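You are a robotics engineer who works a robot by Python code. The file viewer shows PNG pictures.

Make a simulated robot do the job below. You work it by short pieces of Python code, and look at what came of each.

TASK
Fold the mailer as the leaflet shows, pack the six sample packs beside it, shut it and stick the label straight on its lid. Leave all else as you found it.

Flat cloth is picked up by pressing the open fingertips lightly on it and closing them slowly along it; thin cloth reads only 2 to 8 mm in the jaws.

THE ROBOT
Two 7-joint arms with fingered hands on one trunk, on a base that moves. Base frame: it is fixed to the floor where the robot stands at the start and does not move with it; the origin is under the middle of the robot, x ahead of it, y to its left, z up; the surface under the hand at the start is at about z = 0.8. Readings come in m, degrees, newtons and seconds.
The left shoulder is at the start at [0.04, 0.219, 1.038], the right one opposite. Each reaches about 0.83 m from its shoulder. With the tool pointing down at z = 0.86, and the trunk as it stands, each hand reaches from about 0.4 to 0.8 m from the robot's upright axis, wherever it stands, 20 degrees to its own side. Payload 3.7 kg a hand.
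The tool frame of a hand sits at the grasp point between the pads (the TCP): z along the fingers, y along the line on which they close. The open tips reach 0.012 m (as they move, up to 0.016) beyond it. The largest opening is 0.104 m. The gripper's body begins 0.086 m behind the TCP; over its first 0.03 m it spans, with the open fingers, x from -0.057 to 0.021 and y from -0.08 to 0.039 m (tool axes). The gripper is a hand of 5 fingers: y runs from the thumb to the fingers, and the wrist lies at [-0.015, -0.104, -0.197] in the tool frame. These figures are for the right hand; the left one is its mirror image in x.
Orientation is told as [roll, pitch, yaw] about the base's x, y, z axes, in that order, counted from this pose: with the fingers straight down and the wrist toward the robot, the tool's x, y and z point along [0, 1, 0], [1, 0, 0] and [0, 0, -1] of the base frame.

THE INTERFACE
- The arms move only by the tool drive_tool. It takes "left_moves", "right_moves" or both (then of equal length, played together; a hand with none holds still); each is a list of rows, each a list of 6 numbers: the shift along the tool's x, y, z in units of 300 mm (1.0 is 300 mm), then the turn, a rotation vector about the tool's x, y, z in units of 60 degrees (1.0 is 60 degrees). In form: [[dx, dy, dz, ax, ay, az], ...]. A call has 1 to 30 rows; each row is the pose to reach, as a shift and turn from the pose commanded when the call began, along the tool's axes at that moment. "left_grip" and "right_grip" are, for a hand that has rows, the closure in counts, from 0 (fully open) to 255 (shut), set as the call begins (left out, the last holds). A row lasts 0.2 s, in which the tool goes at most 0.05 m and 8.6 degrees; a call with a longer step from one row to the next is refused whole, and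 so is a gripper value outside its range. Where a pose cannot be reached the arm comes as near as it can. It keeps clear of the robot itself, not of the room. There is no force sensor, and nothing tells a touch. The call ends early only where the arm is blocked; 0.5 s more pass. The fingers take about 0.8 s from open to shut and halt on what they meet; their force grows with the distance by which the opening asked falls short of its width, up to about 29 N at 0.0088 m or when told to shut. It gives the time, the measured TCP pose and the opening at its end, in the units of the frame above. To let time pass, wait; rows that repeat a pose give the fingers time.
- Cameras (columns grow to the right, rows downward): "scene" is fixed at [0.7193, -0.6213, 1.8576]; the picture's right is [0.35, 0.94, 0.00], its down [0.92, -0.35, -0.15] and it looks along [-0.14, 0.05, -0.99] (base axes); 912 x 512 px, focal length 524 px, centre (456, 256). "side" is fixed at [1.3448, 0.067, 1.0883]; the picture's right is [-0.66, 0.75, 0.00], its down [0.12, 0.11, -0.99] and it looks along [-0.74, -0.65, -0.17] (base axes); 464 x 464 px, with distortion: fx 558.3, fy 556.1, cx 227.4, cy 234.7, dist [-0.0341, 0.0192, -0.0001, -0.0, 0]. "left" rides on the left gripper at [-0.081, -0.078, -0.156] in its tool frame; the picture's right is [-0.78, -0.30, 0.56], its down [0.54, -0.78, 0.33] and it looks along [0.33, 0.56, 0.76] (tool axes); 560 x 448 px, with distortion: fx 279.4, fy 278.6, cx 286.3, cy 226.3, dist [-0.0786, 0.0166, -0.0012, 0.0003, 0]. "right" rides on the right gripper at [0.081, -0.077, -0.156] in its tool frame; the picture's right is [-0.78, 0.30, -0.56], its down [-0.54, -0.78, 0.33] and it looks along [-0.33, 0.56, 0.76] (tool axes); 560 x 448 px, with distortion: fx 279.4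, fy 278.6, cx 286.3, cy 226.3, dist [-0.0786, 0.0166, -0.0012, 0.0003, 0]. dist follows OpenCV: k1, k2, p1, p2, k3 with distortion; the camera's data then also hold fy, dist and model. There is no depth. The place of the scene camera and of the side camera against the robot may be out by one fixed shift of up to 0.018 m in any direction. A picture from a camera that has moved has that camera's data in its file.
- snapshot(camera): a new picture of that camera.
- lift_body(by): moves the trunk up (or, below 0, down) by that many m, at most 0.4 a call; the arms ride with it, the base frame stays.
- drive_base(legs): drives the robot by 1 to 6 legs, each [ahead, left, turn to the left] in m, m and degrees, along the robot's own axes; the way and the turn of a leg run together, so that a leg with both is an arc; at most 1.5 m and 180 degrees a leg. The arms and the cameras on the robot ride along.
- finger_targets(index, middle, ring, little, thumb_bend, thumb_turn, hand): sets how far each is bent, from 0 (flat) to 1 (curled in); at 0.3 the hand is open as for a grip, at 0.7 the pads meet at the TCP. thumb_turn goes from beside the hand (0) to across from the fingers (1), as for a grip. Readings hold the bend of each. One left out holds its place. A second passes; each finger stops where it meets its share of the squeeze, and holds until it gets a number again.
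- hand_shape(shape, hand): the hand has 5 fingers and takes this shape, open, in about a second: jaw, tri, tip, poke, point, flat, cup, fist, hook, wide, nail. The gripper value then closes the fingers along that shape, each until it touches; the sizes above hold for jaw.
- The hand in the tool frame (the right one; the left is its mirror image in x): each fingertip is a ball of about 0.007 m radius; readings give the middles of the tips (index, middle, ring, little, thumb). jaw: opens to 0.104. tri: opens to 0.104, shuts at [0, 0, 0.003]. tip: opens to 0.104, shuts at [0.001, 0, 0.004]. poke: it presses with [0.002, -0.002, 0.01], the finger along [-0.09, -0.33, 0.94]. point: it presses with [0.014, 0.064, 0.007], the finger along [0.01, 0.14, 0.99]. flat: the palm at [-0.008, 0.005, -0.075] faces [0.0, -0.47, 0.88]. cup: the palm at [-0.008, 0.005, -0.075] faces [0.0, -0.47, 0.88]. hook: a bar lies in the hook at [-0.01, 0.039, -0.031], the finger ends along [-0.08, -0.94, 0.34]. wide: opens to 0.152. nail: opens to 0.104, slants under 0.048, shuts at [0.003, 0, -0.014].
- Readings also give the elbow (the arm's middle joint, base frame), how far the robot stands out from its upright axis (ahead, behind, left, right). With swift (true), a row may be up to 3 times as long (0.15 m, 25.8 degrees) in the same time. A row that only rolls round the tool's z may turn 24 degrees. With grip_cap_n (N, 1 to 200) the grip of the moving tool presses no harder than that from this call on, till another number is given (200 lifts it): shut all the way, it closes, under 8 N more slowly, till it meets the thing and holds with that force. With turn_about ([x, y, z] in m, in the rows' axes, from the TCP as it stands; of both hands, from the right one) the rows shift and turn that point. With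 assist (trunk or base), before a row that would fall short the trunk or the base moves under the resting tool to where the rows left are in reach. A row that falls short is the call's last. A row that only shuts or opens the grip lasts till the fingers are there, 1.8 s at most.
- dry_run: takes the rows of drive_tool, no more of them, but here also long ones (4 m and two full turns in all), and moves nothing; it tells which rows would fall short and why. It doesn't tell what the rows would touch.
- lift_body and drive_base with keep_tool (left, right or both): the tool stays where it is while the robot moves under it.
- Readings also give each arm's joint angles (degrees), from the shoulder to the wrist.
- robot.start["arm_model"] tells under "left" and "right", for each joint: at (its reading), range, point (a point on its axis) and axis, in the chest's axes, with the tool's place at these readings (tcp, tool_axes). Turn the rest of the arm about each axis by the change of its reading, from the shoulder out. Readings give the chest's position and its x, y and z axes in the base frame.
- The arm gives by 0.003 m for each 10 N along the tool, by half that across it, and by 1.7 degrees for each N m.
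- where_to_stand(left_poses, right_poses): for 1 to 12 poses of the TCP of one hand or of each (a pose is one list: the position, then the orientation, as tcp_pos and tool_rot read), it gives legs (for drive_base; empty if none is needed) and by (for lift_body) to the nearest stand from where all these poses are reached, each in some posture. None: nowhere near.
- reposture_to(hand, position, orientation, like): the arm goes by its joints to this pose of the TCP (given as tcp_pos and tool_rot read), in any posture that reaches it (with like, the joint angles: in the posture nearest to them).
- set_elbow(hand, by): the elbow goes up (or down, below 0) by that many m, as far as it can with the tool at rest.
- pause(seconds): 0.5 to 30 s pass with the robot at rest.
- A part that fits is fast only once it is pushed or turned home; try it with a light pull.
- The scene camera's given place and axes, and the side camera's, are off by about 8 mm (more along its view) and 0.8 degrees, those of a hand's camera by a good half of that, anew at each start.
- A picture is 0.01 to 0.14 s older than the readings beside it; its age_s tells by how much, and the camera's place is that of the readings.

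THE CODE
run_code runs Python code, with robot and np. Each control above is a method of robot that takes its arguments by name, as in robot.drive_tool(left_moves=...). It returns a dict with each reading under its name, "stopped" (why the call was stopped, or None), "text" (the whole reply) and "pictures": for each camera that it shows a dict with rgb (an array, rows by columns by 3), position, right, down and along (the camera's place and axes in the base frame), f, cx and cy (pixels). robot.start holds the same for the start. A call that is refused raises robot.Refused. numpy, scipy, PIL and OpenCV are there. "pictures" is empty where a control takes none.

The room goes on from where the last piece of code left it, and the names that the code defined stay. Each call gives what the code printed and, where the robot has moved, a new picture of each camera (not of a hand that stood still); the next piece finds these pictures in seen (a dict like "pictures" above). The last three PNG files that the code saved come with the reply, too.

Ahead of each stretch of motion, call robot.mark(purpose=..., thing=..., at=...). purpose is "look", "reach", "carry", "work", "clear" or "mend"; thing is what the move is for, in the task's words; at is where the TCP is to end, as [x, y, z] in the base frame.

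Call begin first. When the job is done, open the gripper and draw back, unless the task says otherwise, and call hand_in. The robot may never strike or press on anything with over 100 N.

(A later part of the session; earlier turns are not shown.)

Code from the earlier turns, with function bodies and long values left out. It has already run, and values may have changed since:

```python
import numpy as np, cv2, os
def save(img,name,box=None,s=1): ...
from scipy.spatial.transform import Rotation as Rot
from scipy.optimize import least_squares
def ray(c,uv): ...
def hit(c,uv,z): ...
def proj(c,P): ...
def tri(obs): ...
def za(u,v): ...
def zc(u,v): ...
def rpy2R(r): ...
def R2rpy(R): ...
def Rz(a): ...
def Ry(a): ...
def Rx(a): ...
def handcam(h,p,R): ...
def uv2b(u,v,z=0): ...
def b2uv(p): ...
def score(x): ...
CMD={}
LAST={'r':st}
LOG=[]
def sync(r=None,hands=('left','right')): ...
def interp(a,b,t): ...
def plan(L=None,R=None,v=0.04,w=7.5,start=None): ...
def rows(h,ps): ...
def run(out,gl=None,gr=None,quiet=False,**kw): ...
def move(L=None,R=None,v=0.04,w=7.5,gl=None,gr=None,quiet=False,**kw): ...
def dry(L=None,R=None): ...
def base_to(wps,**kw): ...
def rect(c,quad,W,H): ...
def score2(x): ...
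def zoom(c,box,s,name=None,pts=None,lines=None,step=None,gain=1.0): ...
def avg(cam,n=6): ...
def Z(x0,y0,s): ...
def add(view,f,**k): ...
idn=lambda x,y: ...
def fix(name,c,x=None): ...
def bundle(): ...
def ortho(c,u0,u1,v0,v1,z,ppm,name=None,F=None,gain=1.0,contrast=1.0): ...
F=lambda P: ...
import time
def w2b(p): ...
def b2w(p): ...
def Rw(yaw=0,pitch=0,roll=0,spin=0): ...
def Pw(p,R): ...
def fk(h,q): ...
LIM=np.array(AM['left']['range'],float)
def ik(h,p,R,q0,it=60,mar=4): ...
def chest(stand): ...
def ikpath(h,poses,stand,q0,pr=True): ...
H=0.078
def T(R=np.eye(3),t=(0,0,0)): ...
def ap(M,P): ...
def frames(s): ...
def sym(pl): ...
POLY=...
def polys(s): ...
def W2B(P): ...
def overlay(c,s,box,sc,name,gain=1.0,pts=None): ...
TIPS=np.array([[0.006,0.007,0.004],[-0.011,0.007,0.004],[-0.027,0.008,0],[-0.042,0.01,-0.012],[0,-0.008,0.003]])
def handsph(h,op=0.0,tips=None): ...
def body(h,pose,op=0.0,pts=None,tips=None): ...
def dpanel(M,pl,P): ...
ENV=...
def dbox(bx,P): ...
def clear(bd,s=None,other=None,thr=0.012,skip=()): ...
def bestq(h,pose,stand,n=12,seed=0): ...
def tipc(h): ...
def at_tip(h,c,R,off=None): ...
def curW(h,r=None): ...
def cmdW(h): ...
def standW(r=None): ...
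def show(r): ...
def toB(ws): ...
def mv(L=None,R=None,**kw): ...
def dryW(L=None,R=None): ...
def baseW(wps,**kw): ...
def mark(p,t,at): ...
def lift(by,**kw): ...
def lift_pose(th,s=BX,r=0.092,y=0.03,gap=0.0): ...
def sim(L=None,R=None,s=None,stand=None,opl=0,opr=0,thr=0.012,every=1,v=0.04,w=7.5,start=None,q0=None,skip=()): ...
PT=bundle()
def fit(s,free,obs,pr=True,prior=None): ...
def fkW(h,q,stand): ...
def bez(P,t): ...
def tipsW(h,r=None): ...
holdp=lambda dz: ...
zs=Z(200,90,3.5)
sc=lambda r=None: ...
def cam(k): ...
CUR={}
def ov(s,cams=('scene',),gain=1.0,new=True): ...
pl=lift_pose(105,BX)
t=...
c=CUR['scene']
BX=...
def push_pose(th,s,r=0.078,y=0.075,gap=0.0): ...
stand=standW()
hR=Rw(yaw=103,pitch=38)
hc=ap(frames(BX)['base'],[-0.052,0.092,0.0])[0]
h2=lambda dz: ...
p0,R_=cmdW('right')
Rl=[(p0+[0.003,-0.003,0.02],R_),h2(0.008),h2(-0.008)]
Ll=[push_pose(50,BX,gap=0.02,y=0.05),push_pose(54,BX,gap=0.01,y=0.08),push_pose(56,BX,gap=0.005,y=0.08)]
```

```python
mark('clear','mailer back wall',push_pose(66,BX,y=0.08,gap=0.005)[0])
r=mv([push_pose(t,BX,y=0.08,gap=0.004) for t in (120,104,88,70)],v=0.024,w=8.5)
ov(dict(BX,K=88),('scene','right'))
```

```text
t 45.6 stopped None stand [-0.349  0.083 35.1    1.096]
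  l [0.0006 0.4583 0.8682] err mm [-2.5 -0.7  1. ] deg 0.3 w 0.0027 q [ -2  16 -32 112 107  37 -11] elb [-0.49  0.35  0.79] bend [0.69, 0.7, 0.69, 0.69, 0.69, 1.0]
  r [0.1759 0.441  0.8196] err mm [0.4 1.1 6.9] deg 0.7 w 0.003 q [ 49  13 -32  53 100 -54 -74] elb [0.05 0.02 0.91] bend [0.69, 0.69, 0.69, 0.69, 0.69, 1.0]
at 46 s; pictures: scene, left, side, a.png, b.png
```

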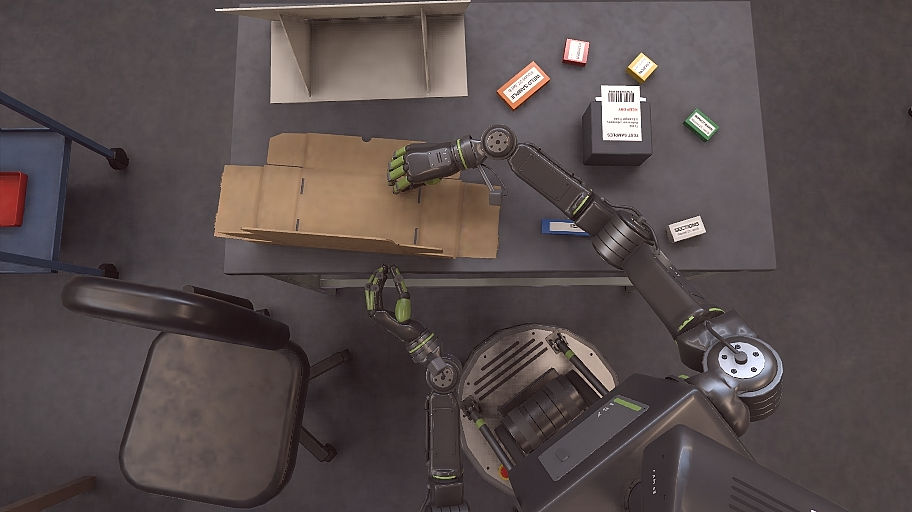

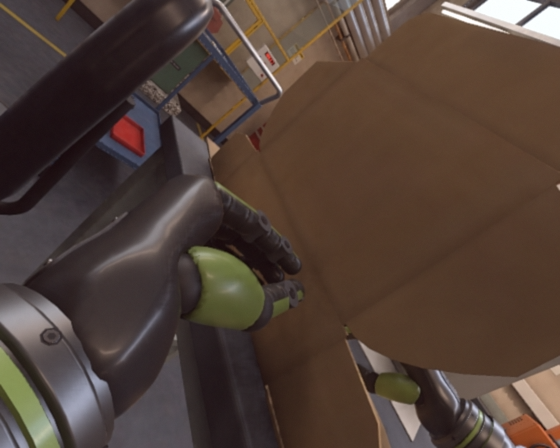

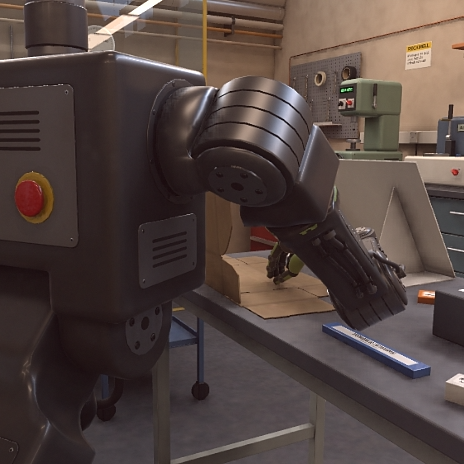

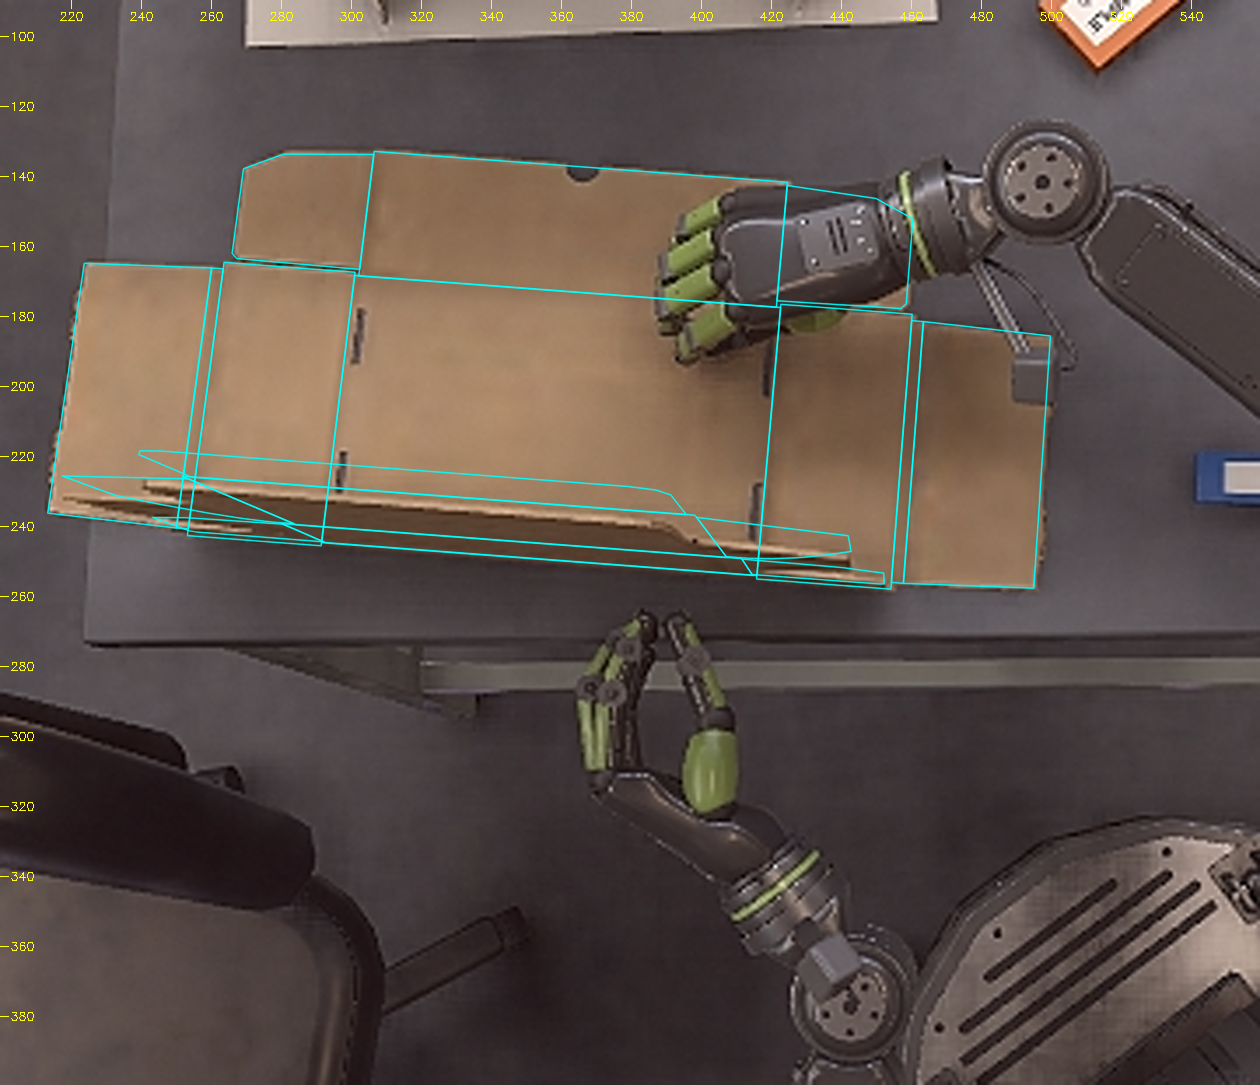

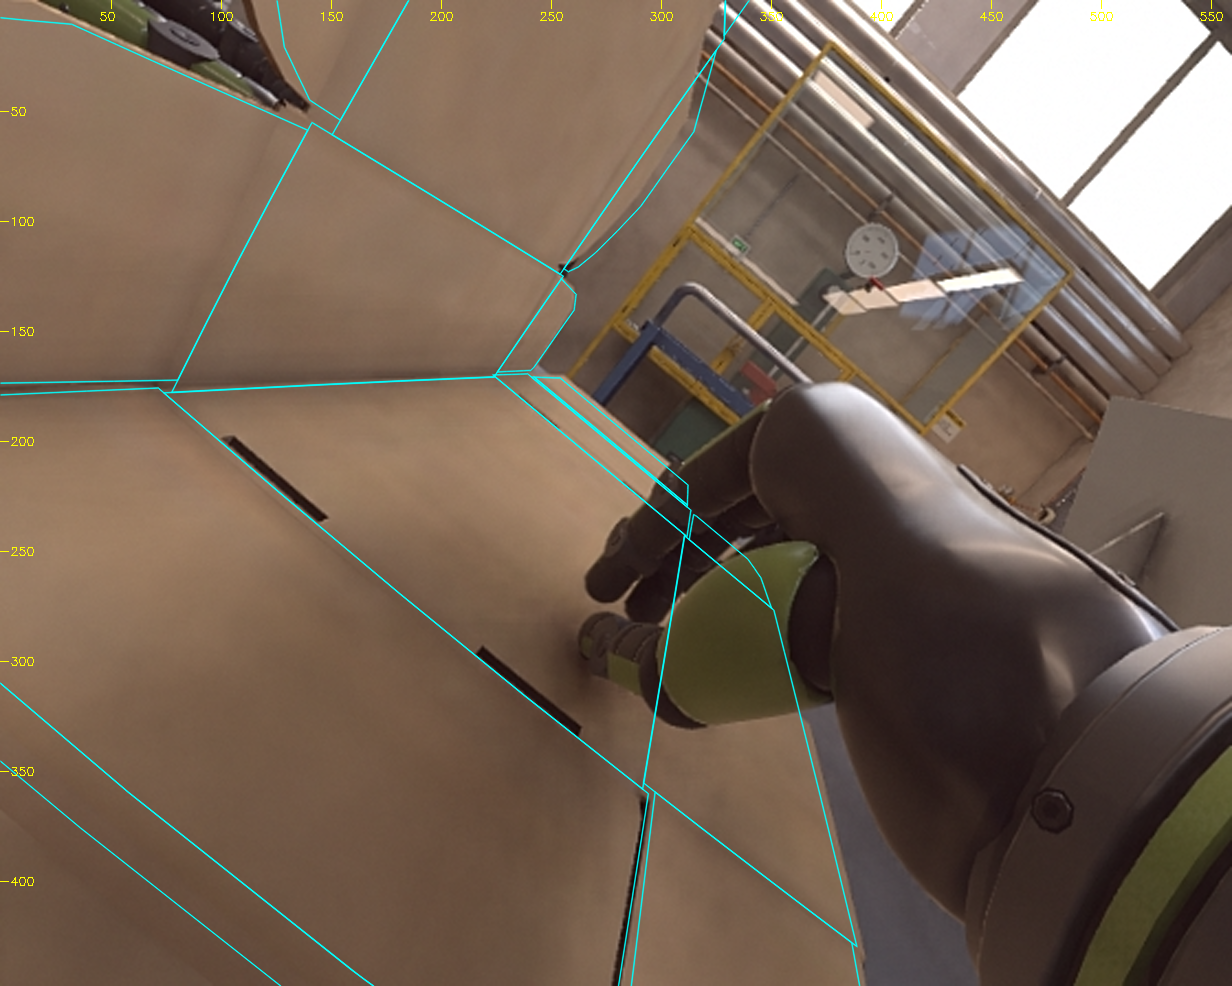

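```python
c=CUR['scene']
BX=fit(dict(BX,K=85),['X','Y','yaw','K','lid'],[(c,'dR',(.069,.129),zs(63,497)),(c,'dL',(.069,-.129),zs(851,560)),(c,'tuck',[(.073,.097),(.073,-.097)],zs(400,502)),(c,'iR',(.076,-.076),zs(86,265)),(c,'iR',(.076,.076),zs(51,514)),(c,'iL',(.076,.076),zs(1050,335)),(c,'iL',(.076,-.076),zs(1036,586)),(CUR['right'],'K',(H,.125),Z(0,0,2.2)(280,105))])
M=frames(BX)['tuck'];gp=ap(M,[0.073-0.024,0.0,0])[0];print(gp)
# left hand, thumb on the inside face: tool z down the lid, tool y from inside to outside
Rg=np.stack([np.cross(-M[:3,2],-M[:3,0]),-M[:3,2],-M[:3,0]],1);print(Rg,np.linalg.det(Rg))
CP=[(0,BX['X'],BX['Y']),(10,0.125,0.495),(30,0.11,0.475),(45,0.09,0.465),(60,0.06,0.46),(80,0.042,0.46),(115,0.042,0.47),(150,0.055,0.485),(185.3,0.055,0.478)]
CP=np.array(CP)
def rot_state(ph): return dict(BX,X=np.interp(ph,CP[:,0],CP[:,1]),Y=np.interp(ph,CP[:,0],CP[:,2]),yaw=BX['yaw']+ph)
def rot_pose(ph,dz=0.012):
    s=rot_state(ph);G=frames(s)['base']@np.linalg.inv(frames(BX)['base'])
    return (ap(G,gp)[0]+[0,0,dz],G[:3,:3]@Rg)
blue=np.array([b2w(PT[n])[:2] for n in('B1','B2','B3','B4')]);org=np.array([b2w(PT[n])[:2] for n in('O1','O2','O3','O4')])
def segs(P): return np.vstack([np.linspace(a_,b_,25) for a_,b_ in zip(P,np.roll(P,-1,0))])
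OB=dict(blue=segs(blue),org=segs(org),stand=np.linspace([0.3826,0.30],[0.3707,0.72],60),chair=np.array([-0.11,0.785])+0.037*np.array([[np.cos(t),np.sin(t)] for t in np.linspace(0,6.3,40)]))
for ph in range(0,190,15):
    P=np.vstack([segs(p[:,:2]) for p in polys(rot_state(min(ph,185.3))).values()])
    print(ph,{k:int(1000*np.linalg.norm(P[:,None]-v[None],axis=-1).min()) for k,v in OB.items()})
for stand in[(-0.32,0.40,0,1.23),(-0.36,0.40,0,1.23)]:
    print(stand);o=ikpath('left',[rot_pose(p) for p in np.linspace(0,185.3,9)],stand,[90,90,-40,95,100,-100,-110])
```

```text
{'X': 0.1333, 'Y': 0.5295, 'yaw': 174.9, 'K': 82.1, 'lid': 4.1} res [0.8 0.6 0.1 0.4 0.3 0.7 0.2 1.4]
[0.0284 0.5389 1.0908]
[[-0.0896 -0.9938  0.0652]
 [-0.996   0.0894 -0.0059]
 [-0.     -0.0654 -0.9979]] 1.0000000000000002
0 {'blue': 88, 'org': 143, 'stand': 69, 'chair': 134}
15 {'blue': 38, 'org': 101, 'stand': 78, 'chair': 72}
30 {'blue': 59, 'org': 61, 'stand': 56, 'chair': 47}
45 {'blue': 107, 'org': 75, 'stand': 49, 'chair': 47}
60 {'blue': 126, 'org': 92, 'stand': 40, 'chair': 62}
75 {'blue': 166, 'org': 100, 'stand': 34, 'chair': 86}
90 {'blue': 195, 'org': 138, 'stand': 39, 'chair': 116}
105 {'blue': 207, 'org': 208, 'stand': 38, 'chair': 143}
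120 {'blue': 196, 'org': 257, 'stand': 38, 'chair': 152}
135 {'blue': 168, 'org': 293, 'stand': 53, 'chair': 141}
150 {'blue': 130, 'org': 292, 'stand': 88, 'chair': 113}
165 {'blue': 60, 'org': 267, 'stand': 145, 'chair': 79}
180 {'blue': 31, 'org': 223, 'stand': 201, 'chair': 64}
(-0.32, 0.4, 0, 1.23)
[0.028 0.539 1.103] err 0.000 [ 104   33  -94  101  132 -106 -113] elb [-0.01  0.78  1.3 ] wr [0.12 0.52 1.31]
[0.015 0.449 1.103] err 0.000 [101  25 -89 100 134 -92 -86] elb [0.01 0.74 1.28] wr [0.11 0.46 1.31]
[0.008 0.395 1.103] err 0.000 [100  23 -88 102 129 -77 -61] elb [0.01 0.73 1.28] wr [0.09 0.44 1.31]
[0.006 0.365 1.103] err 0.000 [103  24 -91 108 122 -63 -36] elb [0.01 0.73 1.3 ] wr [0.06 0.44 1.31]
[0.037 0.358 1.103] err 0.000 [108  25 -97 109 113 -53 -12] elb [0.   0.74 1.32] wr [0.06 0.45 1.31]
[0.079 0.372 1.103] err 0.000 [ 114   26 -103  110  102  -49   13] elb [-0.01  0.74  1.34] wr [0.06 0.46 1.31]
[0.124 0.404 1.103] err 0.000 [ 117   28 -108  109   91  -51   38] elb [-0.02  0.75  1.36] wr [0.07 0.48 1.31]
[0.152 0.441 1.103] err 0.000 [ 119   30 -110  110   83  -59   62] elb [-0.03  0.76  1.36] wr [0.07 0.49 1.31]
[0.16  0.478 1.103] err 0.000 [ 120   30 -111  111   79  -70   84] elb [-0.03  0.76  1.37] wr [0.07 0.49 1.31]
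(-0.36, 0.4, 0, 1.23)
[0.028 0.539 1.103] err 0.000 [ 108   29 -102   91  134 -106 -122] elb [-0.05  0.76  1.32] wr [0.12 0.52 1.31]
[0.015 0.449 1.103] err 0.000 [105  22 -97  90 137 -93 -95] elb [-0.03  0.72  1.31] wr [0.11 0.46 1.31]
[0.008 0.395 1.103] err 0.000 [103  21 -94  93 133 -78 -70] elb [-0.02  0.72  1.3 ] wr [0.09 0.44 1.31]
[0.006 0.365 1.103] err 0.000 [106  22 -95  99 127 -63 -45] elb [-0.03  0.72  1.31] wr [0.06 0.44 1.31]
[0.037 0.358 1.103] err 0.000 [ 110   23 -101  101  120  -53  -22] elb [-0.04  0.73  1.33] wr [0.06 0.45 1.31]
[0.079 0.372 1.103] err 0.000 [ 115   24 -108  101  110  -46    3] elb [-0.05  0.73  1.35] wr [0.06 0.46 1.31]
[0.124 0.404 1.103] err 0.000 [ 119   25 -113  100   99  -46   29] elb [-0.06  0.74  1.37] wr [0.07 0.48 1.31]
[0.152 0.441 1.103] err 0.000 [ 121   26 -116  100   88  -53   54] elb [-0.06  0.74  1.37] wr [0.07 0.49 1.31]
[0.16  0.478 1.103] err 0.000 [ 121   26 -116  102   82  -64   78] elb [-0.07  0.74  1.38] wr [0.07 0.49 1.31]
at 46 s; pictures: none, as the robot has not moved
```

```python
mark('clear','mailer',cmdW('right')[0]+[0,0,0.135])
r=lift(0.132)
stand=standW();S2=(-0.36,0.40,0,stand[3])
def restand(pose,sa,sb):
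    ca,Ra=chest(sa);cb,Rb=chest(sb);return (cb+Rb@Ra.T@(pose[0]-ca),Rb@Ra.T@pose[1])
pre=restand((gp+[0,0,0.065],Rg),S2,stand)
qa=np.array(r['left_joint angles']);(qb,e,_),=ikpath('left',[pre],stand,[108,29,-102,91,134,-106,-122])
def jpath(h,qs,n,stand,end=None):
    P=[fkW(h,bez(qs,t),stand) for t in np.linspace(0,1,n+1)];c0=cmdW(h)
    d0=c0[0]-P[0][0];E0=Rot.from_matrix(c0[1]@P[0][1].T).as_rotvec()
    d1=end[0]-P[-1][0] if end else np.zeros(3);E1=Rot.from_matrix(end[1]@P[-1][1].T).as_rotvec() if end else np.zeros(3)
    return [(p+d0*(1-t)+d1*t,Rot.from_rotvec(E0*(1-t)+E1*t).as_matrix()@R) for t,(p,R) in zip(np.linspace(0,1,n+1),P)][1:]
Lw=jpath('left',[qa,(qa+qb)/2+[-15,10,0,35,0,-10,0],qb],30,stand,pre)
def spread(h,wps,n):
    o=plan(**{h[0].upper():wps},start={k:cmdW(k) for k in CMD},v=0.004,w=1)[h];return [o[int(round(i))] for i in np.linspace(-1,len(o)-1,n+1)[1:]]
Rww=spread('right',[(np.array([0.16,0.25,1.0]),Rw(85,42)),(np.array([0.09,0.0,1.02]),Rw(55,50))],30)
sim(Lw,Rww,BX,every=3,v=0.049,w=8.5,opl=0.5,thr=0.03)
r=dryW(Lw,Rww)
```

```text
t 47.8 stopped None stand [-0.347  0.085 35.1    1.229]
  l [0.0006 0.4575 0.9996] err mm [0. 0. 0.] deg 0.0 w 0.0027 q [ -2  16 -32 112 107  37 -11] elb [-0.48  0.35  0.92] bend [0.69, 0.7, 0.69, 0.69, 0.69, 1.0]
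  r [0.1746 0.4406 0.9443] err mm [0. 0. 0.] deg 0.0 w 0.003 q [ 49  13 -33  53 101 -53 -74] elb [0.04 0.02 1.04] bend [0.69, 0.69, 0.69, 0.69, 0.69, 1.0]
[-0.109  0.422  1.156] err 0.000 [ 121   26 -111   87  143 -107 -127] elb [-0.3   0.54  1.37] wr [-0.02  0.46  1.36]
0 l [0.01  0.44  1.013] [ -1  17 -33 114 107  35 -12] lid/tip:-1 lid/fing:21 tuck/tip:11 tuck/fing:26 dL/tip:-1 dL/thumb:23 | r [0.174 0.433 0.947] [ 47  15 -33  57 101 -52 -72] 
3 l [0.033 0.386 1.052] [  4  20 -39 115 109  28 -17] lid/tip:-4 lid/fing:-5 tuck/tip:10 tuck/fing:-7 dL/tip:5 dL/fing:4 | r [0.172 0.41  0.953] [ 43  19 -32  66  99 -50 -67] 
6 l [0.04  0.33  1.082] [ 10  22 -44 117 109  22 -21] lid/fing:17 tuck/fing:19 dL/fing:14 | r [0.171 0.389 0.959] [ 39  22 -31  74  97 -48 -63] 
9 l [0.038 0.275 1.105] [ 17  24 -49 118 108  15 -24]  | r [0.169 0.368 0.965] [ 36  26 -29  80  96 -47 -59] 
12 l [0.026 0.226 1.118] [ 21  24 -52 119 103   6 -23]  | r [0.167 0.345 0.972] [ 32  29 -27  86  94 -45 -55] 
15 l [0.008 0.184 1.123] [ 20  20 -48 120 100 -10 -28]  | r [0.166 0.322 0.979] [ 28  33 -25  92  93 -43 -52] 
18 l [-0.014  0.15   1.119] [ 22  18 -48 120 102 -22 -36]  | r [0.164 0.3   0.986] [ 24  36 -22  97  92 -41 -49] 
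21 l [-0.038  0.126  1.109] [ 25  18 -49 120 103 -32 -42]  | r [0.162 0.277 0.992] [ 20  39 -20 102  92 -40 -46] 
24 l [-0.061  0.113  1.094] [ 28  18 -50 119 104 -42 -48]  | r [0.161 0.258 0.998] [ 17  42 -17 106  92 -38 -44] 
27 l [-0.082  0.109  1.076] [ 31  17 -51 119 105 -52 -54]  | r [0.156 0.235 1.001] [ 11  45 -13 111  91 -35 -42] 
30 l [-0.112  0.13   1.041] [ 39  18 -54 116 108 -69 -65]  | r [0.143 0.189 1.005] [ -4  49  -3 119  90 -28 -40] 
33 l [-0.125  0.181  1.018] [ 50  20 -58 111 113 -83 -75]  | r [0.131 0.148 1.008] [-19  50   8 126  91 -24 -41] 
36 l [-0.124  0.252  1.021] [ 66  24 -67 106 119 -93 -88]  | r [0.119 0.102 1.012] [-33  42  22 131  95 -25 -46] 
39 l [-0.114  0.329  1.056] [  86   28  -82   99  128 -100 -102]  | r [0.106 0.057 1.015] [-39  28  34 135  99 -34 -53] 
42 l [-0.108  0.402  1.126] [ 111   28 -102   91  139 -105 -120]  | r [0.094 0.015 1.019] [-40  15  44 137 102 -44 -58] 
43 l [-0.109  0.422  1.156] [ 121   26 -111   87  143 -107 -127]  | r [0.09 0.   1.02] [-40  11  48 137 103 -47 -60] 
left hand would fall short: row 21 (row 21: the arm would meet the robot's body; short by 0.012 m and 191.0 degrees; another posture of the arm reaches the last pose; with assist the robot looks for a place from which the rows are in reach)
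left fingertips at the last pose, as now bent (base frame): [[0.683, -0.709, 1.152], [0.68, -0.693, 1.153], [0.679, -0.677, 1.155], [0.679, -0.661, 1.168], [0.665, -0.707, 1.154]]
right fingertips at the last pose, as now bent (base frame): [[0.632, -0.247, 1.024], [0.623, -0.233, 1.024], [0.616, -0.219, 1.027], [0.613, -0.201, 1.036], [0.639, -0.236, 1.011]]
at 48 s; pictures: scene, right, left, side
```

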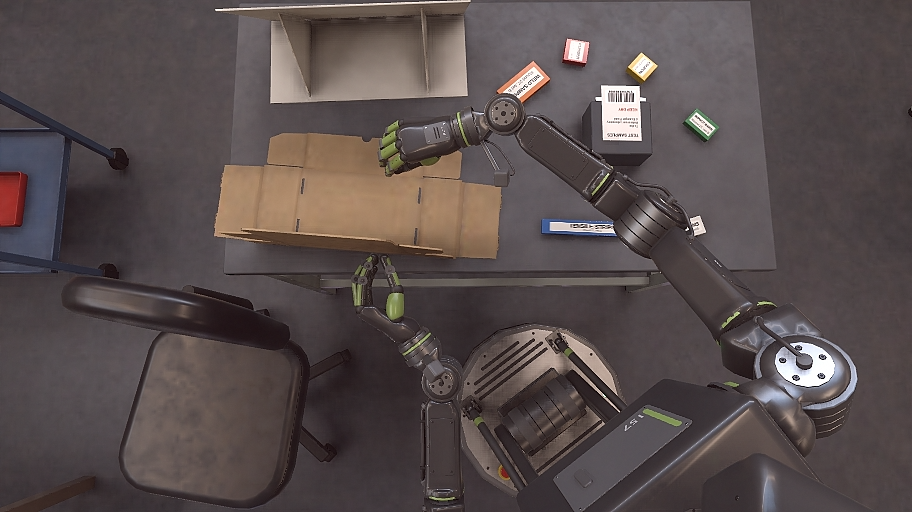

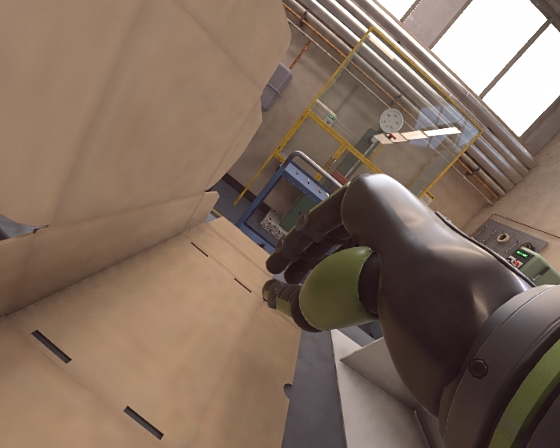

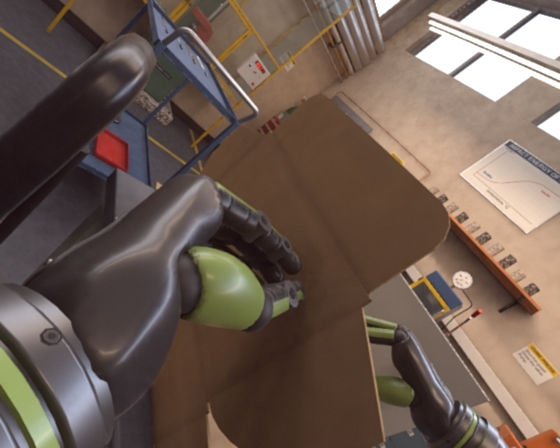

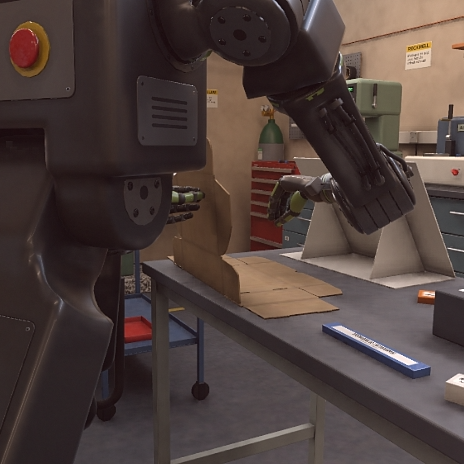

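```python
ov(BX,('scene','side','right'))
```

```text
at 48 s; pictures: a.png, b.png, c.png
```

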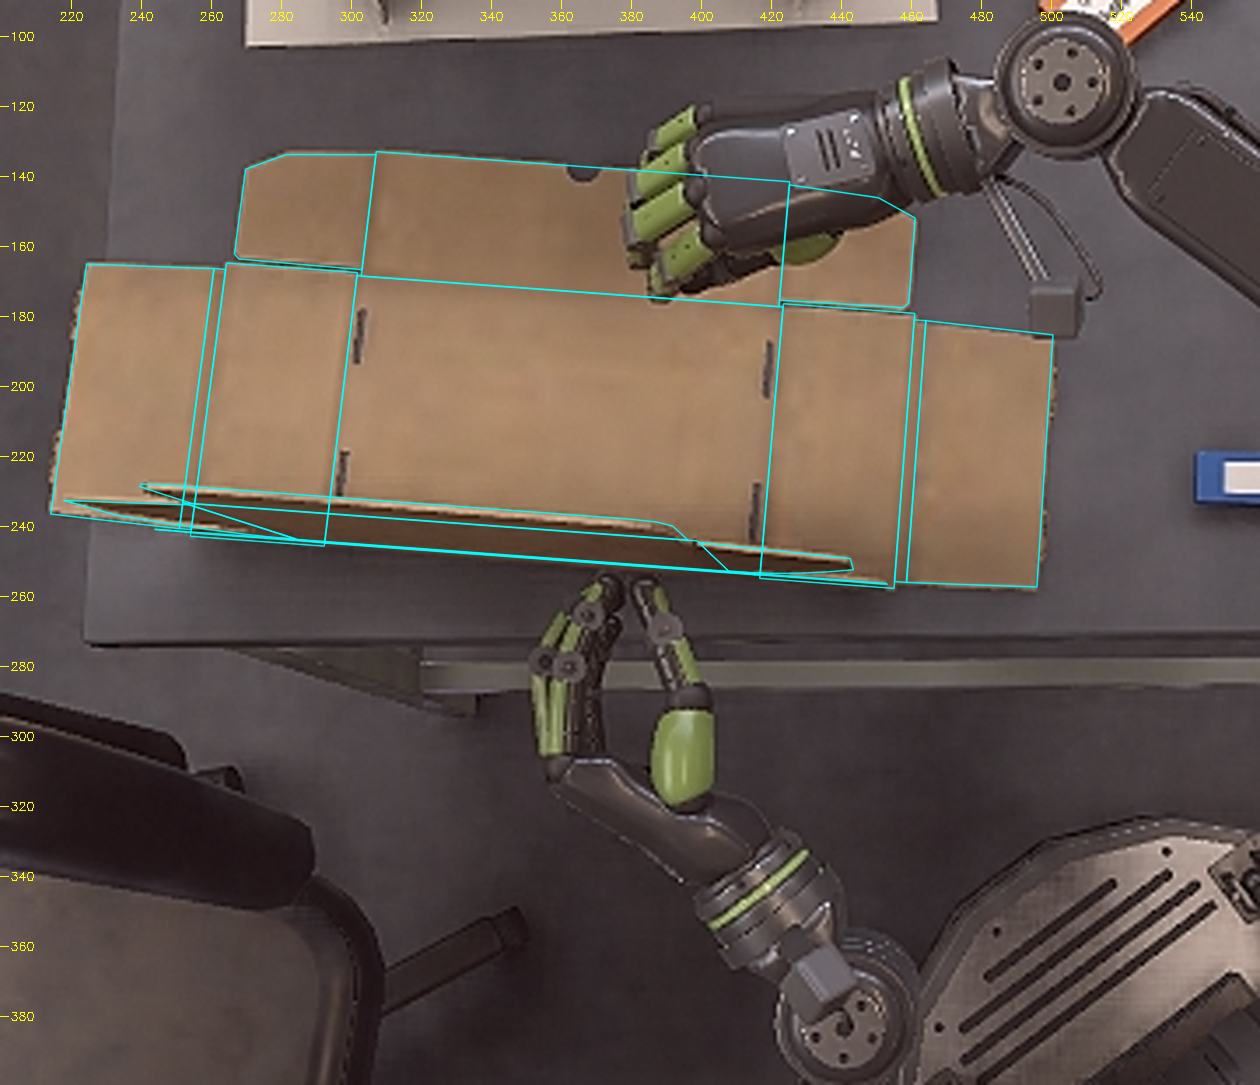

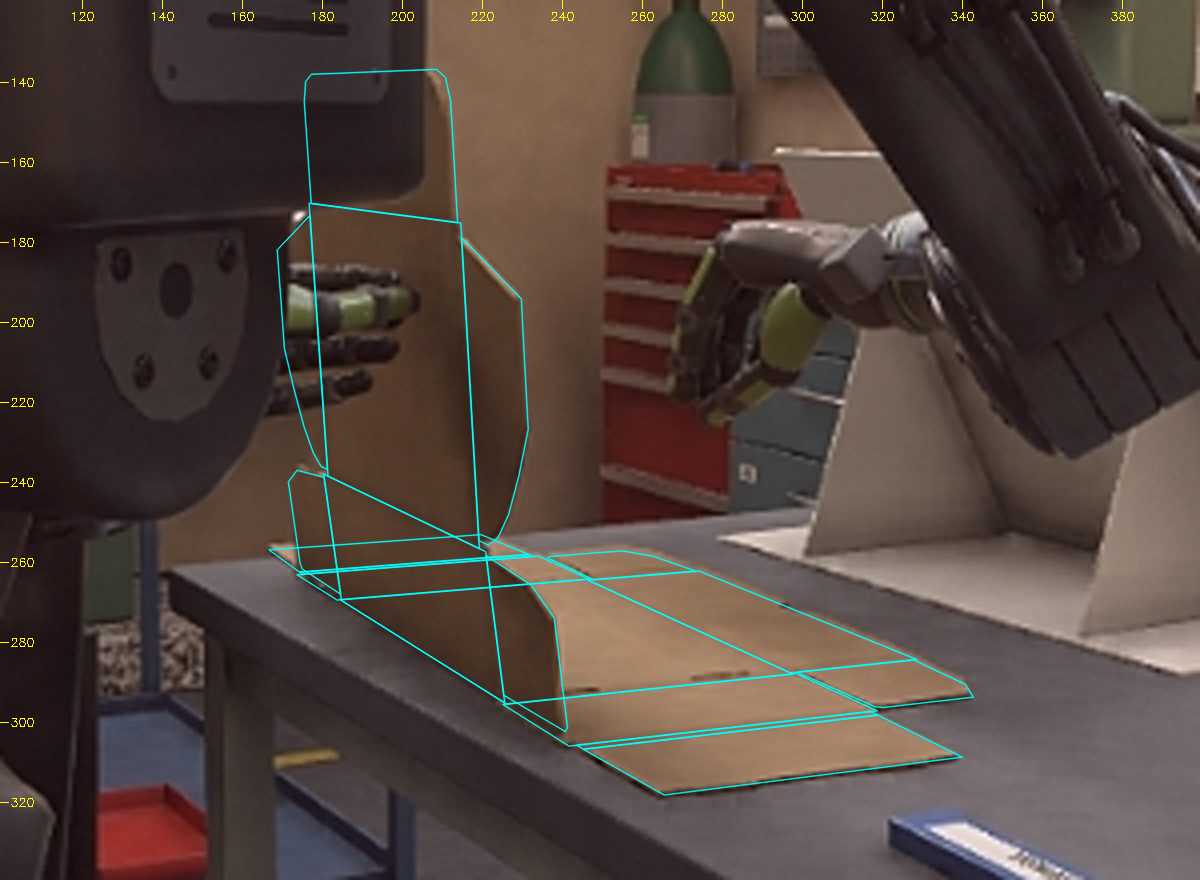

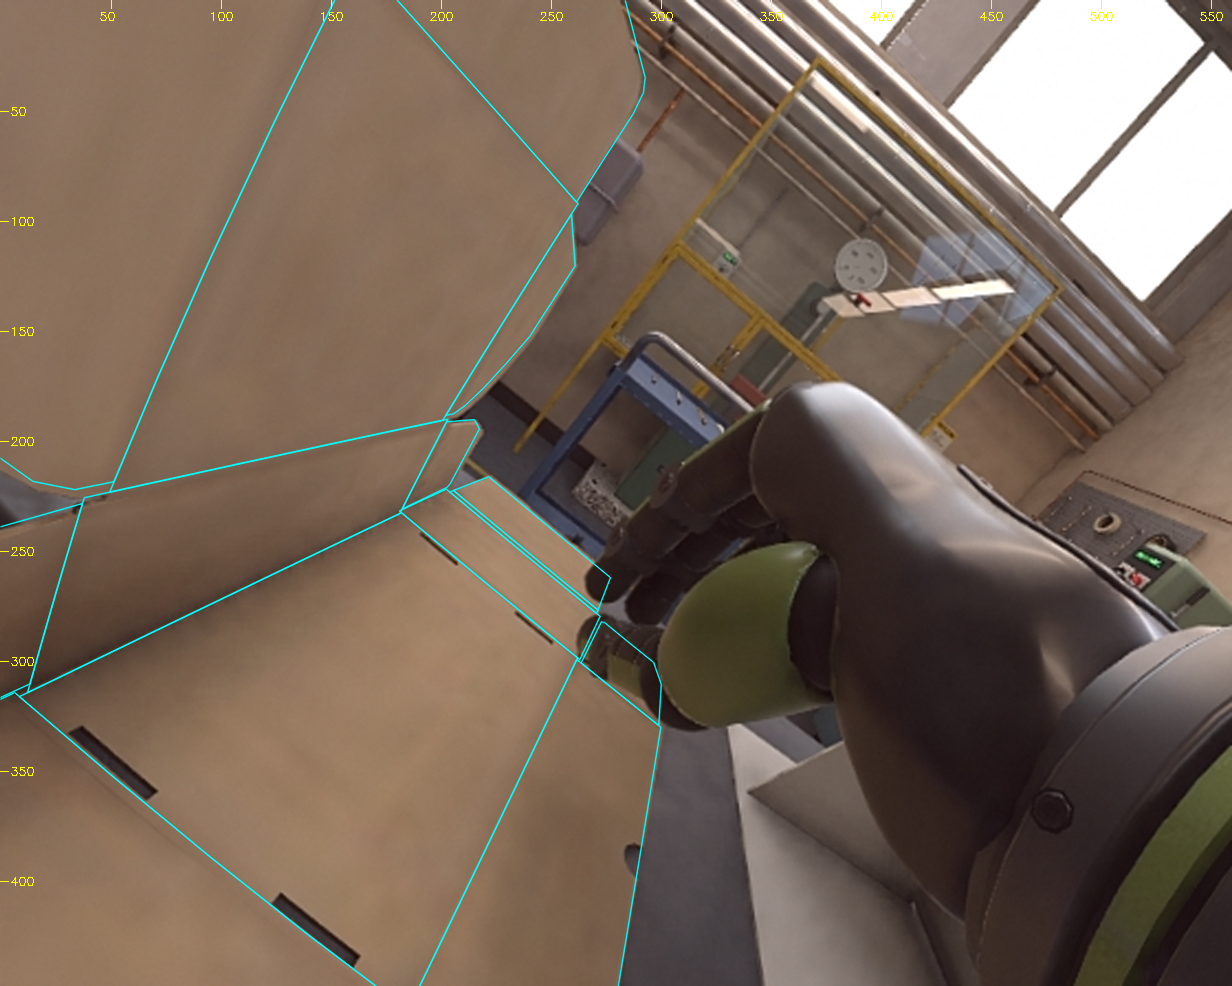

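```python
from scipy.optimize import minimize
def dists(bd,s,stand,other=None,Mf=None):
    P,r,tag=bd;D_=[dbox(v,P)-r for v in ENV.values()]
    if s is not None:
        Mf=Mf or frames(s);D_+=[dpanel(Mf[k],POLY[k],P)-r for k in POLY if k[0]!='r']
    c,Rc=chest(stand);Q=(P-c)@Rc;m=(tag!='upper')
    D_.append(np.where(m,dbox(([-0.14,-0.16,-0.28],[0.12,0.16,0.35]),Q)-r-0.02,1))
    if other is not None: D_.append((np.linalg.norm(P[:,None]-other[0][None],axis=-1)-other[1][None]).min(1)-r-0.02)
    return np.min(D_,0)
def optpath(h,qa,qb,stand,s,op=0.3,mar=0.04,n=14,other=None,init=None):
    qa=np.array(qa,float);qb=np.array(qb,float);c,Rc=chest(stand);Mf=frames(s) if s else None
    def res(x):
        qs=[qa,qa+(qb-qa)/3+x[:7],qa+2*(qb-qa)/3+x[7:],qb];o=[];pp=None
        for t in np.linspace(0,1,n+1):
            q=bez(qs,t);tt,R,pts,_=fk(h,q);ps=(c+Rc@tt,Rc@R)
            if 0<t<1:
                d=dists(body(h,ps,op,pts@Rc.T+c),s,stand,other,Mf);m=mar*min(1,0.3+5*min(t,1-t))
                o.append([30*np.linalg.norm(np.maximum(0,m-d))]);o.append(0.02*np.maximum(0,np.maximum(LIM[:,0]+10-q,q-LIM[:,1]+10)))
            if pp is not None: o.append((ps[0]-pp[0])*2.0);o.append(Rot.from_matrix(pp[1].T@ps[1]).as_rotvec()*0.8)
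            pp=ps
        return np.r_[np.concatenate(o),x*0.002]
    r=least_squares(res,np.zeros(14) if init is None else init,diff_step=None,x_scale=10,max_nfev=25);x=r.x
    return [qa,qa+(qb-qa)/3+x[:7],qa+2*(qb-qa)/3+x[7:],qb]
t0=time.time()
qs=optpath('left',qa,qb,stand,BX,op=0.4);print(np.round(qs),time.time()-t0)
Lw=jpath('left',qs,30,stand,pre)
Rww=spread('right',[(np.array([0.18,0.22,1.0]),Rw(75,42)),(np.array([0.18,0.0,1.02]),Rw(45,45))],30)
sim(Lw,Rww,BX,every=3,v=0.049,w=8.5,opl=0.4,thr=0.03)
r=dryW(Lw,Rww)
```

```text
[[  -2.   16.  -32.  112.  107.   37.  -11.]
 [  62.   31.  -94.  139.  115.  -30.  -51.]
 [  78.   29.  -82.   96.  137.  -57.  -86.]
 [ 121.   26. -111.   87.  143. -107. -127.]] 21.6218581199646
0 l [0.015 0.427 1.026] [  0  17 -35 114 106  34 -13] lid/tip:-8 lid/fing:12 tuck/tip:-3 tuck/fing:14 dL/tip:-7 dL/thumb:17 | r [0.175 0.433 0.946] [ 47  15 -33  57 100 -52 -72] 
3 l [0.042 0.335 1.092] [  9  19 -43 117 108  24 -19] lid/fing:18 tuck/fing:19 dL/fing:17 | r [0.175 0.41  0.952] [ 43  19 -32  67  98 -49 -66] 
6 l [0.036 0.253 1.127] [ 18  21 -51 120 109  16 -24]  | r [0.176 0.39  0.957] [ 39  22 -31  73  96 -47 -62] 
9 l [0.017 0.187 1.14 ] [ 28  24 -59 121 109   9 -27]  | r [0.176 0.367 0.963] [ 35  26 -30  81  94 -44 -57] 
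12 l [-0.007  0.142  1.133] [ 33  24 -63 122 104  -1 -28]  | r [0.177 0.346 0.968] [ 32  30 -28  87  92 -42 -53] 
15 l [-0.031  0.113  1.116] [ 35  23 -62 121 102 -14 -32]  | r [0.177 0.325 0.974] [ 29  33 -26  92  90 -40 -49] 
18 l [-0.05   0.102  1.094] [ 37  22 -62 121 103 -26 -38]  | r [0.178 0.301 0.979] [ 25  37 -24  97  88 -37 -44] 
21 l [-0.071  0.108  1.057] [ 42  22 -63 118 105 -41 -47]  | r [0.179 0.266 0.988] [ 19  42 -20 104  85 -33 -38] 
24 l [-0.079  0.145  1.026] [ 49  23 -63 113 107 -58 -58]  | r [0.18 0.22 1.  ] [  9  48 -14 112  81 -28 -30] 
27 l [-0.076  0.197  1.016] [ 56  23 -63 108 110 -73 -68]  | r [0.18  0.177 1.004] [ -3  52  -5 119  75 -23 -22] 
30 l [-0.07   0.254  1.026] [ 65  24 -64 102 115 -85 -79]  | r [0.18  0.134 1.008] [-17  53   7 124  70 -20 -17] 
33 l [-0.069  0.312  1.055] [ 78  26 -71  96 121 -94 -91]  | r [0.18  0.09  1.012] [-28  49  20 127  69 -20 -16] 
36 l [-0.08   0.368  1.098] [  95   28  -85   91  131 -101 -106]  | r [0.18  0.043 1.016] [-36  41  30 130  71 -22 -20] 
39 l [-0.109  0.422  1.156] [ 121   26 -111   87  143 -107 -127]  | r [0.18 0.   1.02] [-38  33  39 132  75 -27 -26] 
left hand would fall short: row 21, 22, 23, 24, 25, 26, 27, 28, 29, 30 (row 21: the arm would meet the robot's body; short by 0.009 m and 160.0 degrees; another posture of the arm reaches the last pose; with assist the robot looks for a place from which the rows are in reach)
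left fingertips at the last pose, as now bent (base frame): [[0.683, -0.709, 1.152], [0.68, -0.693, 1.153], [0.679, -0.677, 1.155], [0.679, -0.661, 1.168], [0.665, -0.707, 1.154]]
right fingertips at the last pose, as now bent (base frame): [[0.546, -0.215, 1.023], [0.539, -0.2, 1.023], [0.534, -0.184, 1.027], [0.534, -0.167, 1.037], [0.555, -0.204, 1.012]]
at 48 s; pictures: scene, side
```

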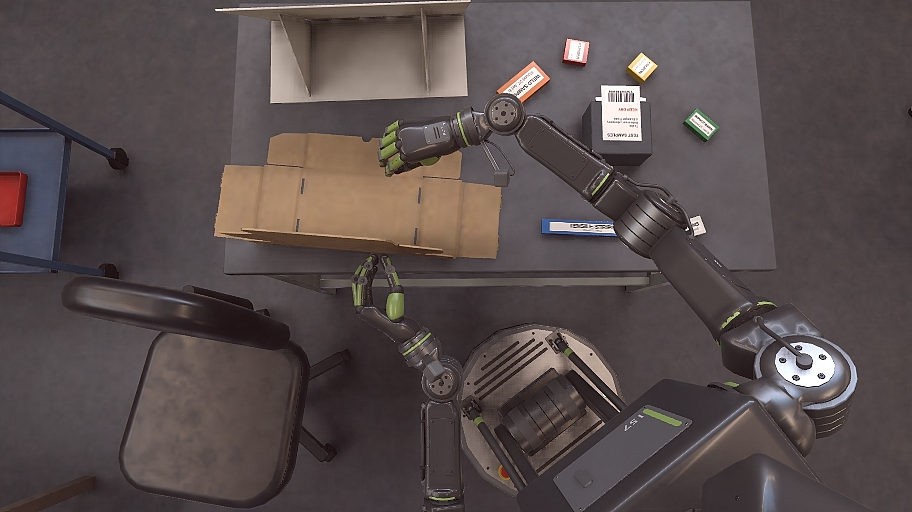

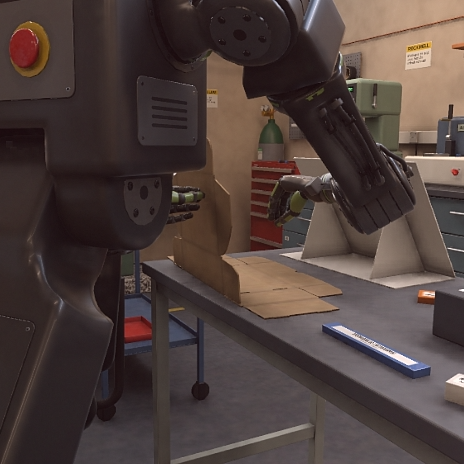

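```python
def rows(h,ps):
    p0,Ra=CMD[h];out=[];prev=np.zeros(3)
    for p,R in ps:
        rv=np.degrees(Rot.from_matrix(Ra.T@R).as_rotvec());n=np.linalg.norm(rv)
        if n>1e-6:
            alt=rv*(n-360)/n
            if np.linalg.norm(alt-prev)<np.linalg.norm(rv-prev): rv=alt
        prev=rv;out.append(list(map(float,np.r_[Ra.T@(p-p0)/0.3,rv/60])))
    return out
def run(out,gl=None,gr=None,quiet=False,**kw):
    n=len(next(iter(out.values())));k=int(np.ceil(n/30));sz=int(np.ceil(n/k));i=0
    while i<n:
        m=min(sz,n-i)
        while m>1 and max(np.linalg.norm(np.array(rows(h,ps[i:i+m]))[:,3:],axis=1).max() for h,ps in out.items())>172/60: m-=1
        a={h+'_moves':rows(h,ps[i:i+m]) for h,ps in out.items()}
        if i==0:
            if gl is not None: a['left_grip']=int(gl)
            if gr is not None: a['right_grip']=int(gr)
        r=robot.drive_tool(**a,**kw)
        for h,ps in out.items(): CMD[h]=ps[i+m-1]
        LAST['r']=r;i+=m
        if r['stopped']:
            print('STOPPED',r['text']);show(r);sync(r,tuple(out));raise RuntimeError('stopped')
    if quiet: LOG.append(r)
    else: show(r)
    return r
def dry(L=None,R=None):
    a={}
    if L: a['left_moves']=rows('left',L)
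    if R: a['right_moves']=rows('right',R)
    r=robot.dry_run(**a);t='\n'.join(l for l in r['text'].split('\n') if 'fingertips' not in l);print('DRY:',t);return 'every row' in t
def resample(h,wps,v=0.045,w=8.0):
    "even rows along a path of poses"
    P=[cmdW(h)]+list(wps);c=np.r_[0,np.cumsum([max(np.linalg.norm(b_[0]-a_[0])/v,np.degrees(Rot.from_matrix(a_[1].T@b_[1]).magnitude())/w,1e-6) for a_,b_ in zip(P[:-1],P[1:])])]
    def at(n):
        o=[]
        for s_ in np.linspace(0,c[-1],n+1)[1:]:
            i=min(np.searchsorted(c,s_,'right')-1,len(P)-2);o.append(interp(P[i],P[i+1],(s_-c[i])/(c[i+1]-c[i])))
        return o
    return int(np.ceil(c[-1])),at
def both(L,R,v=0.045,w=8.0):
    nl,fl=resample('left',L,v,w);nr,fr=resample('right',R,v,w);n=max(nl,nr);return fl(n),fr(n)
Lw=jpath('left',qs,40,stand,pre)
ts=np.linspace(0,1,41)[1:]
off=lambda t:np.array([-0.065,0.0,0])*min(1,t/0.04)*np.clip((0.4-t)/0.3,0,1)+np.array([0.02,0.05,0.02])*np.sin(np.pi*t)**2*(t>0.0)
Lw=[(p+off(t),R) for t,(p,R) in zip(ts,Lw)]
Lw,Rww=both(Lw,[(np.array([0.18,0.22,1.0]),Rw(75,42)),(np.array([0.19,0.02,1.02]),Rw(50,45))],v=0.048,w=8.4);print(len(Lw))
sim(Lw,Rww,BX,every=3,v=0.049,w=8.5,opl=0.4,thr=0.03)
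ix=np.linspace(0,len(Lw)-1,28).round().astype(int)
ok=dryW([Lw[i] for i in ix],[Rww[i] for i in ix]) and all(clear(body('left',p,0.4),BX,None,0.015)=='' for p in Lw)
print(ok)
if ok:
    mark('reach','mailer lid',gp+[0,0,0.065])
    r=mv(Lw,Rww,v=0.049,w=8.5,gl=150)
```

```text
27
0 l [-0.012  0.423  1.03 ] [ -4  20 -34 119 105  34 -11] lid/tip:16 tuck/tip:18 dL/tip:20 | r [0.175 0.425 0.948] [ 45  16 -33  60 100 -51 -70] 
3 l [-0.021  0.319  1.103] [  1  27 -42 129 104  22 -17]  | r [0.176 0.379 0.96 ] [ 38  25 -31  77  96 -45 -60] 
6 l [-0.024  0.225  1.14 ] [ 17  30 -54 130 109  13 -26]  | r [0.177 0.333 0.972] [ 31  33 -29  90  92 -39 -50] 
9 l [-0.039  0.161  1.141] [ 31  30 -60 128 107  -2 -28]  | r [0.178 0.287 0.983] [ 23  40 -25 100  88 -33 -41] 
12 l [-0.054  0.136  1.113] [ 35  26 -56 123 108 -28 -38]  | r [0.18  0.24  0.995] [ 14  48 -19 109  84 -28 -33] 
15 l [-0.054  0.156  1.072] [ 43  23 -54 113 111 -52 -51]  | r [0.181 0.194 1.003] [  3  54 -11 116  79 -21 -25] 
18 l [-0.059  0.213  1.039] [ 52  23 -55 105 113 -73 -65]  | r [0.184 0.146 1.007] [-12  58   1 121  75 -16 -18] 
21 l [-0.057  0.288  1.04 ] [ 67  24 -62  96 117 -90 -82]  | r [0.186 0.099 1.012] [-28  56  16 125  74 -14 -17] 
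24 l [-0.075  0.366  1.093] [  91   27  -80   90  128 -102 -103]  | r [0.188 0.052 1.017] [-37  49  28 127  79 -16 -23] 
26 l [-0.109  0.422  1.156] [ 121   26 -111   87  143 -107 -127]  | r [0.19 0.02 1.02] [-39  42  35 128  83 -21 -29] 
DRY: every row is in reach
True
t 54.2 stopped None stand [-0.348  0.083 35.1    1.23 ]
  l [-0.109   0.4223  1.1576] err mm [-0.1 -0.2  1.8] deg 0.4 w 0.0418 q [ 108   29  -92   87  135 -115 -118] elb [-0.3   0.56  1.32] bend [0.54, 0.53, 0.54, 0.54, 0.54, 1.0]
  r [0.1935 0.0172 1.0204] err mm [ 3.5 -2.8  0.4] deg 0.2 w 0.003 q [-47  50  36 128  79 -11 -21] elb [-0.15 -0.35  1.09] bend [0.69, 0.69, 0.69, 0.69, 0.69, 1.0]
at 54 s; pictures: scene, right, left, side
```

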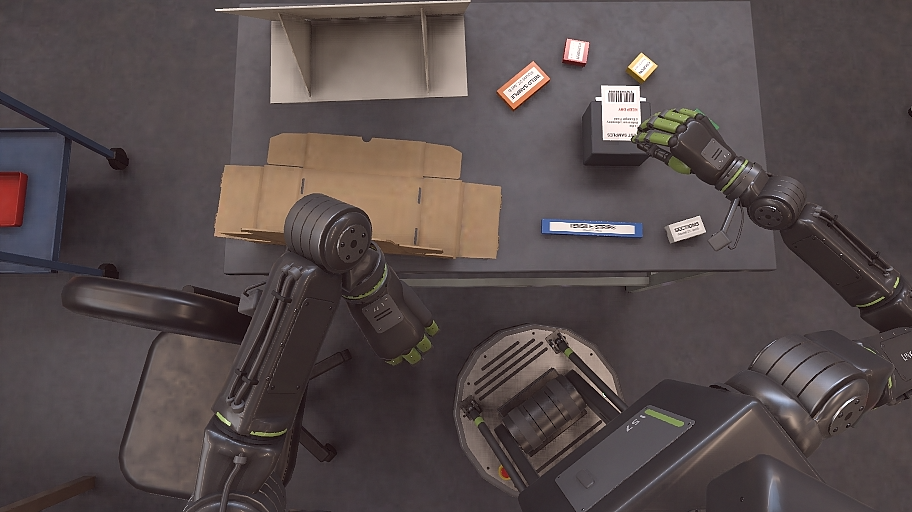

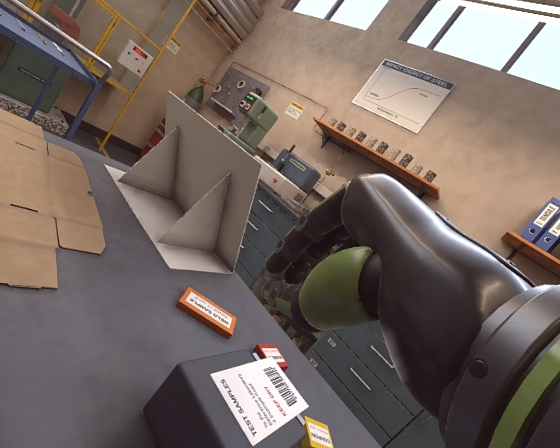

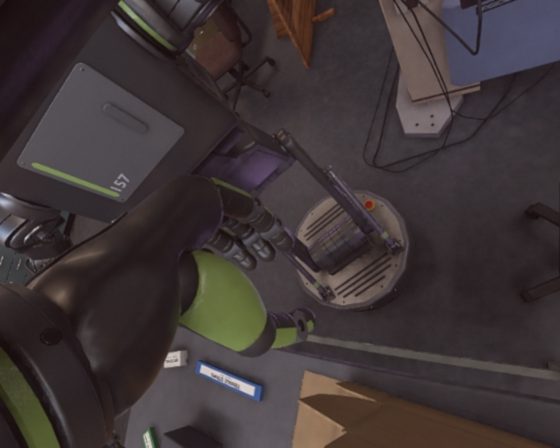

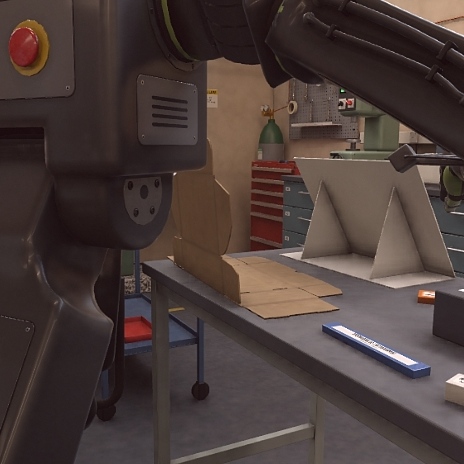

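```python
mark('reach','mailer lid',gp+[0,0,0.065])
r=baseW([(-0.352,0.395,0)])
ov(BX,('left','side'))
print(tipsW('left'))
```

```text
legs [[0.094, 0.303, -35.1]]
t 56.8 stopped None stand [-0.351  0.394  0.4    1.229]
  l [0.0413 0.5373 1.1568] err mm [0. 0. 0.] deg 0.0 w 0.0418 q [ 108   28  -92   87  134 -115 -118] elb [-0.04  0.75  1.32] bend [0.54, 0.53, 0.54, 0.54, 0.54, 1.0]
  r [0.0543 0.032  1.0195] err mm [0. 0. 0.] deg 0.0 w 0.003 q [-47  50  35 128  79 -11 -21] elb [-0.44 -0.08  1.09] bend [0.69, 0.69, 0.69, 0.69, 0.69, 1.0]
base uv [ 1.1257 -0.3922  0.    ] 180.4
[[0.0141 0.546  1.1512]
 [0.0122 0.5289 1.1495]
 [0.0097 0.5135 1.1541]
 [0.0062 0.4965 1.1669]
 [0.0698 0.5348 1.1555]]
at 57 s; pictures: scene, right, left, side, a.png, b.png
```

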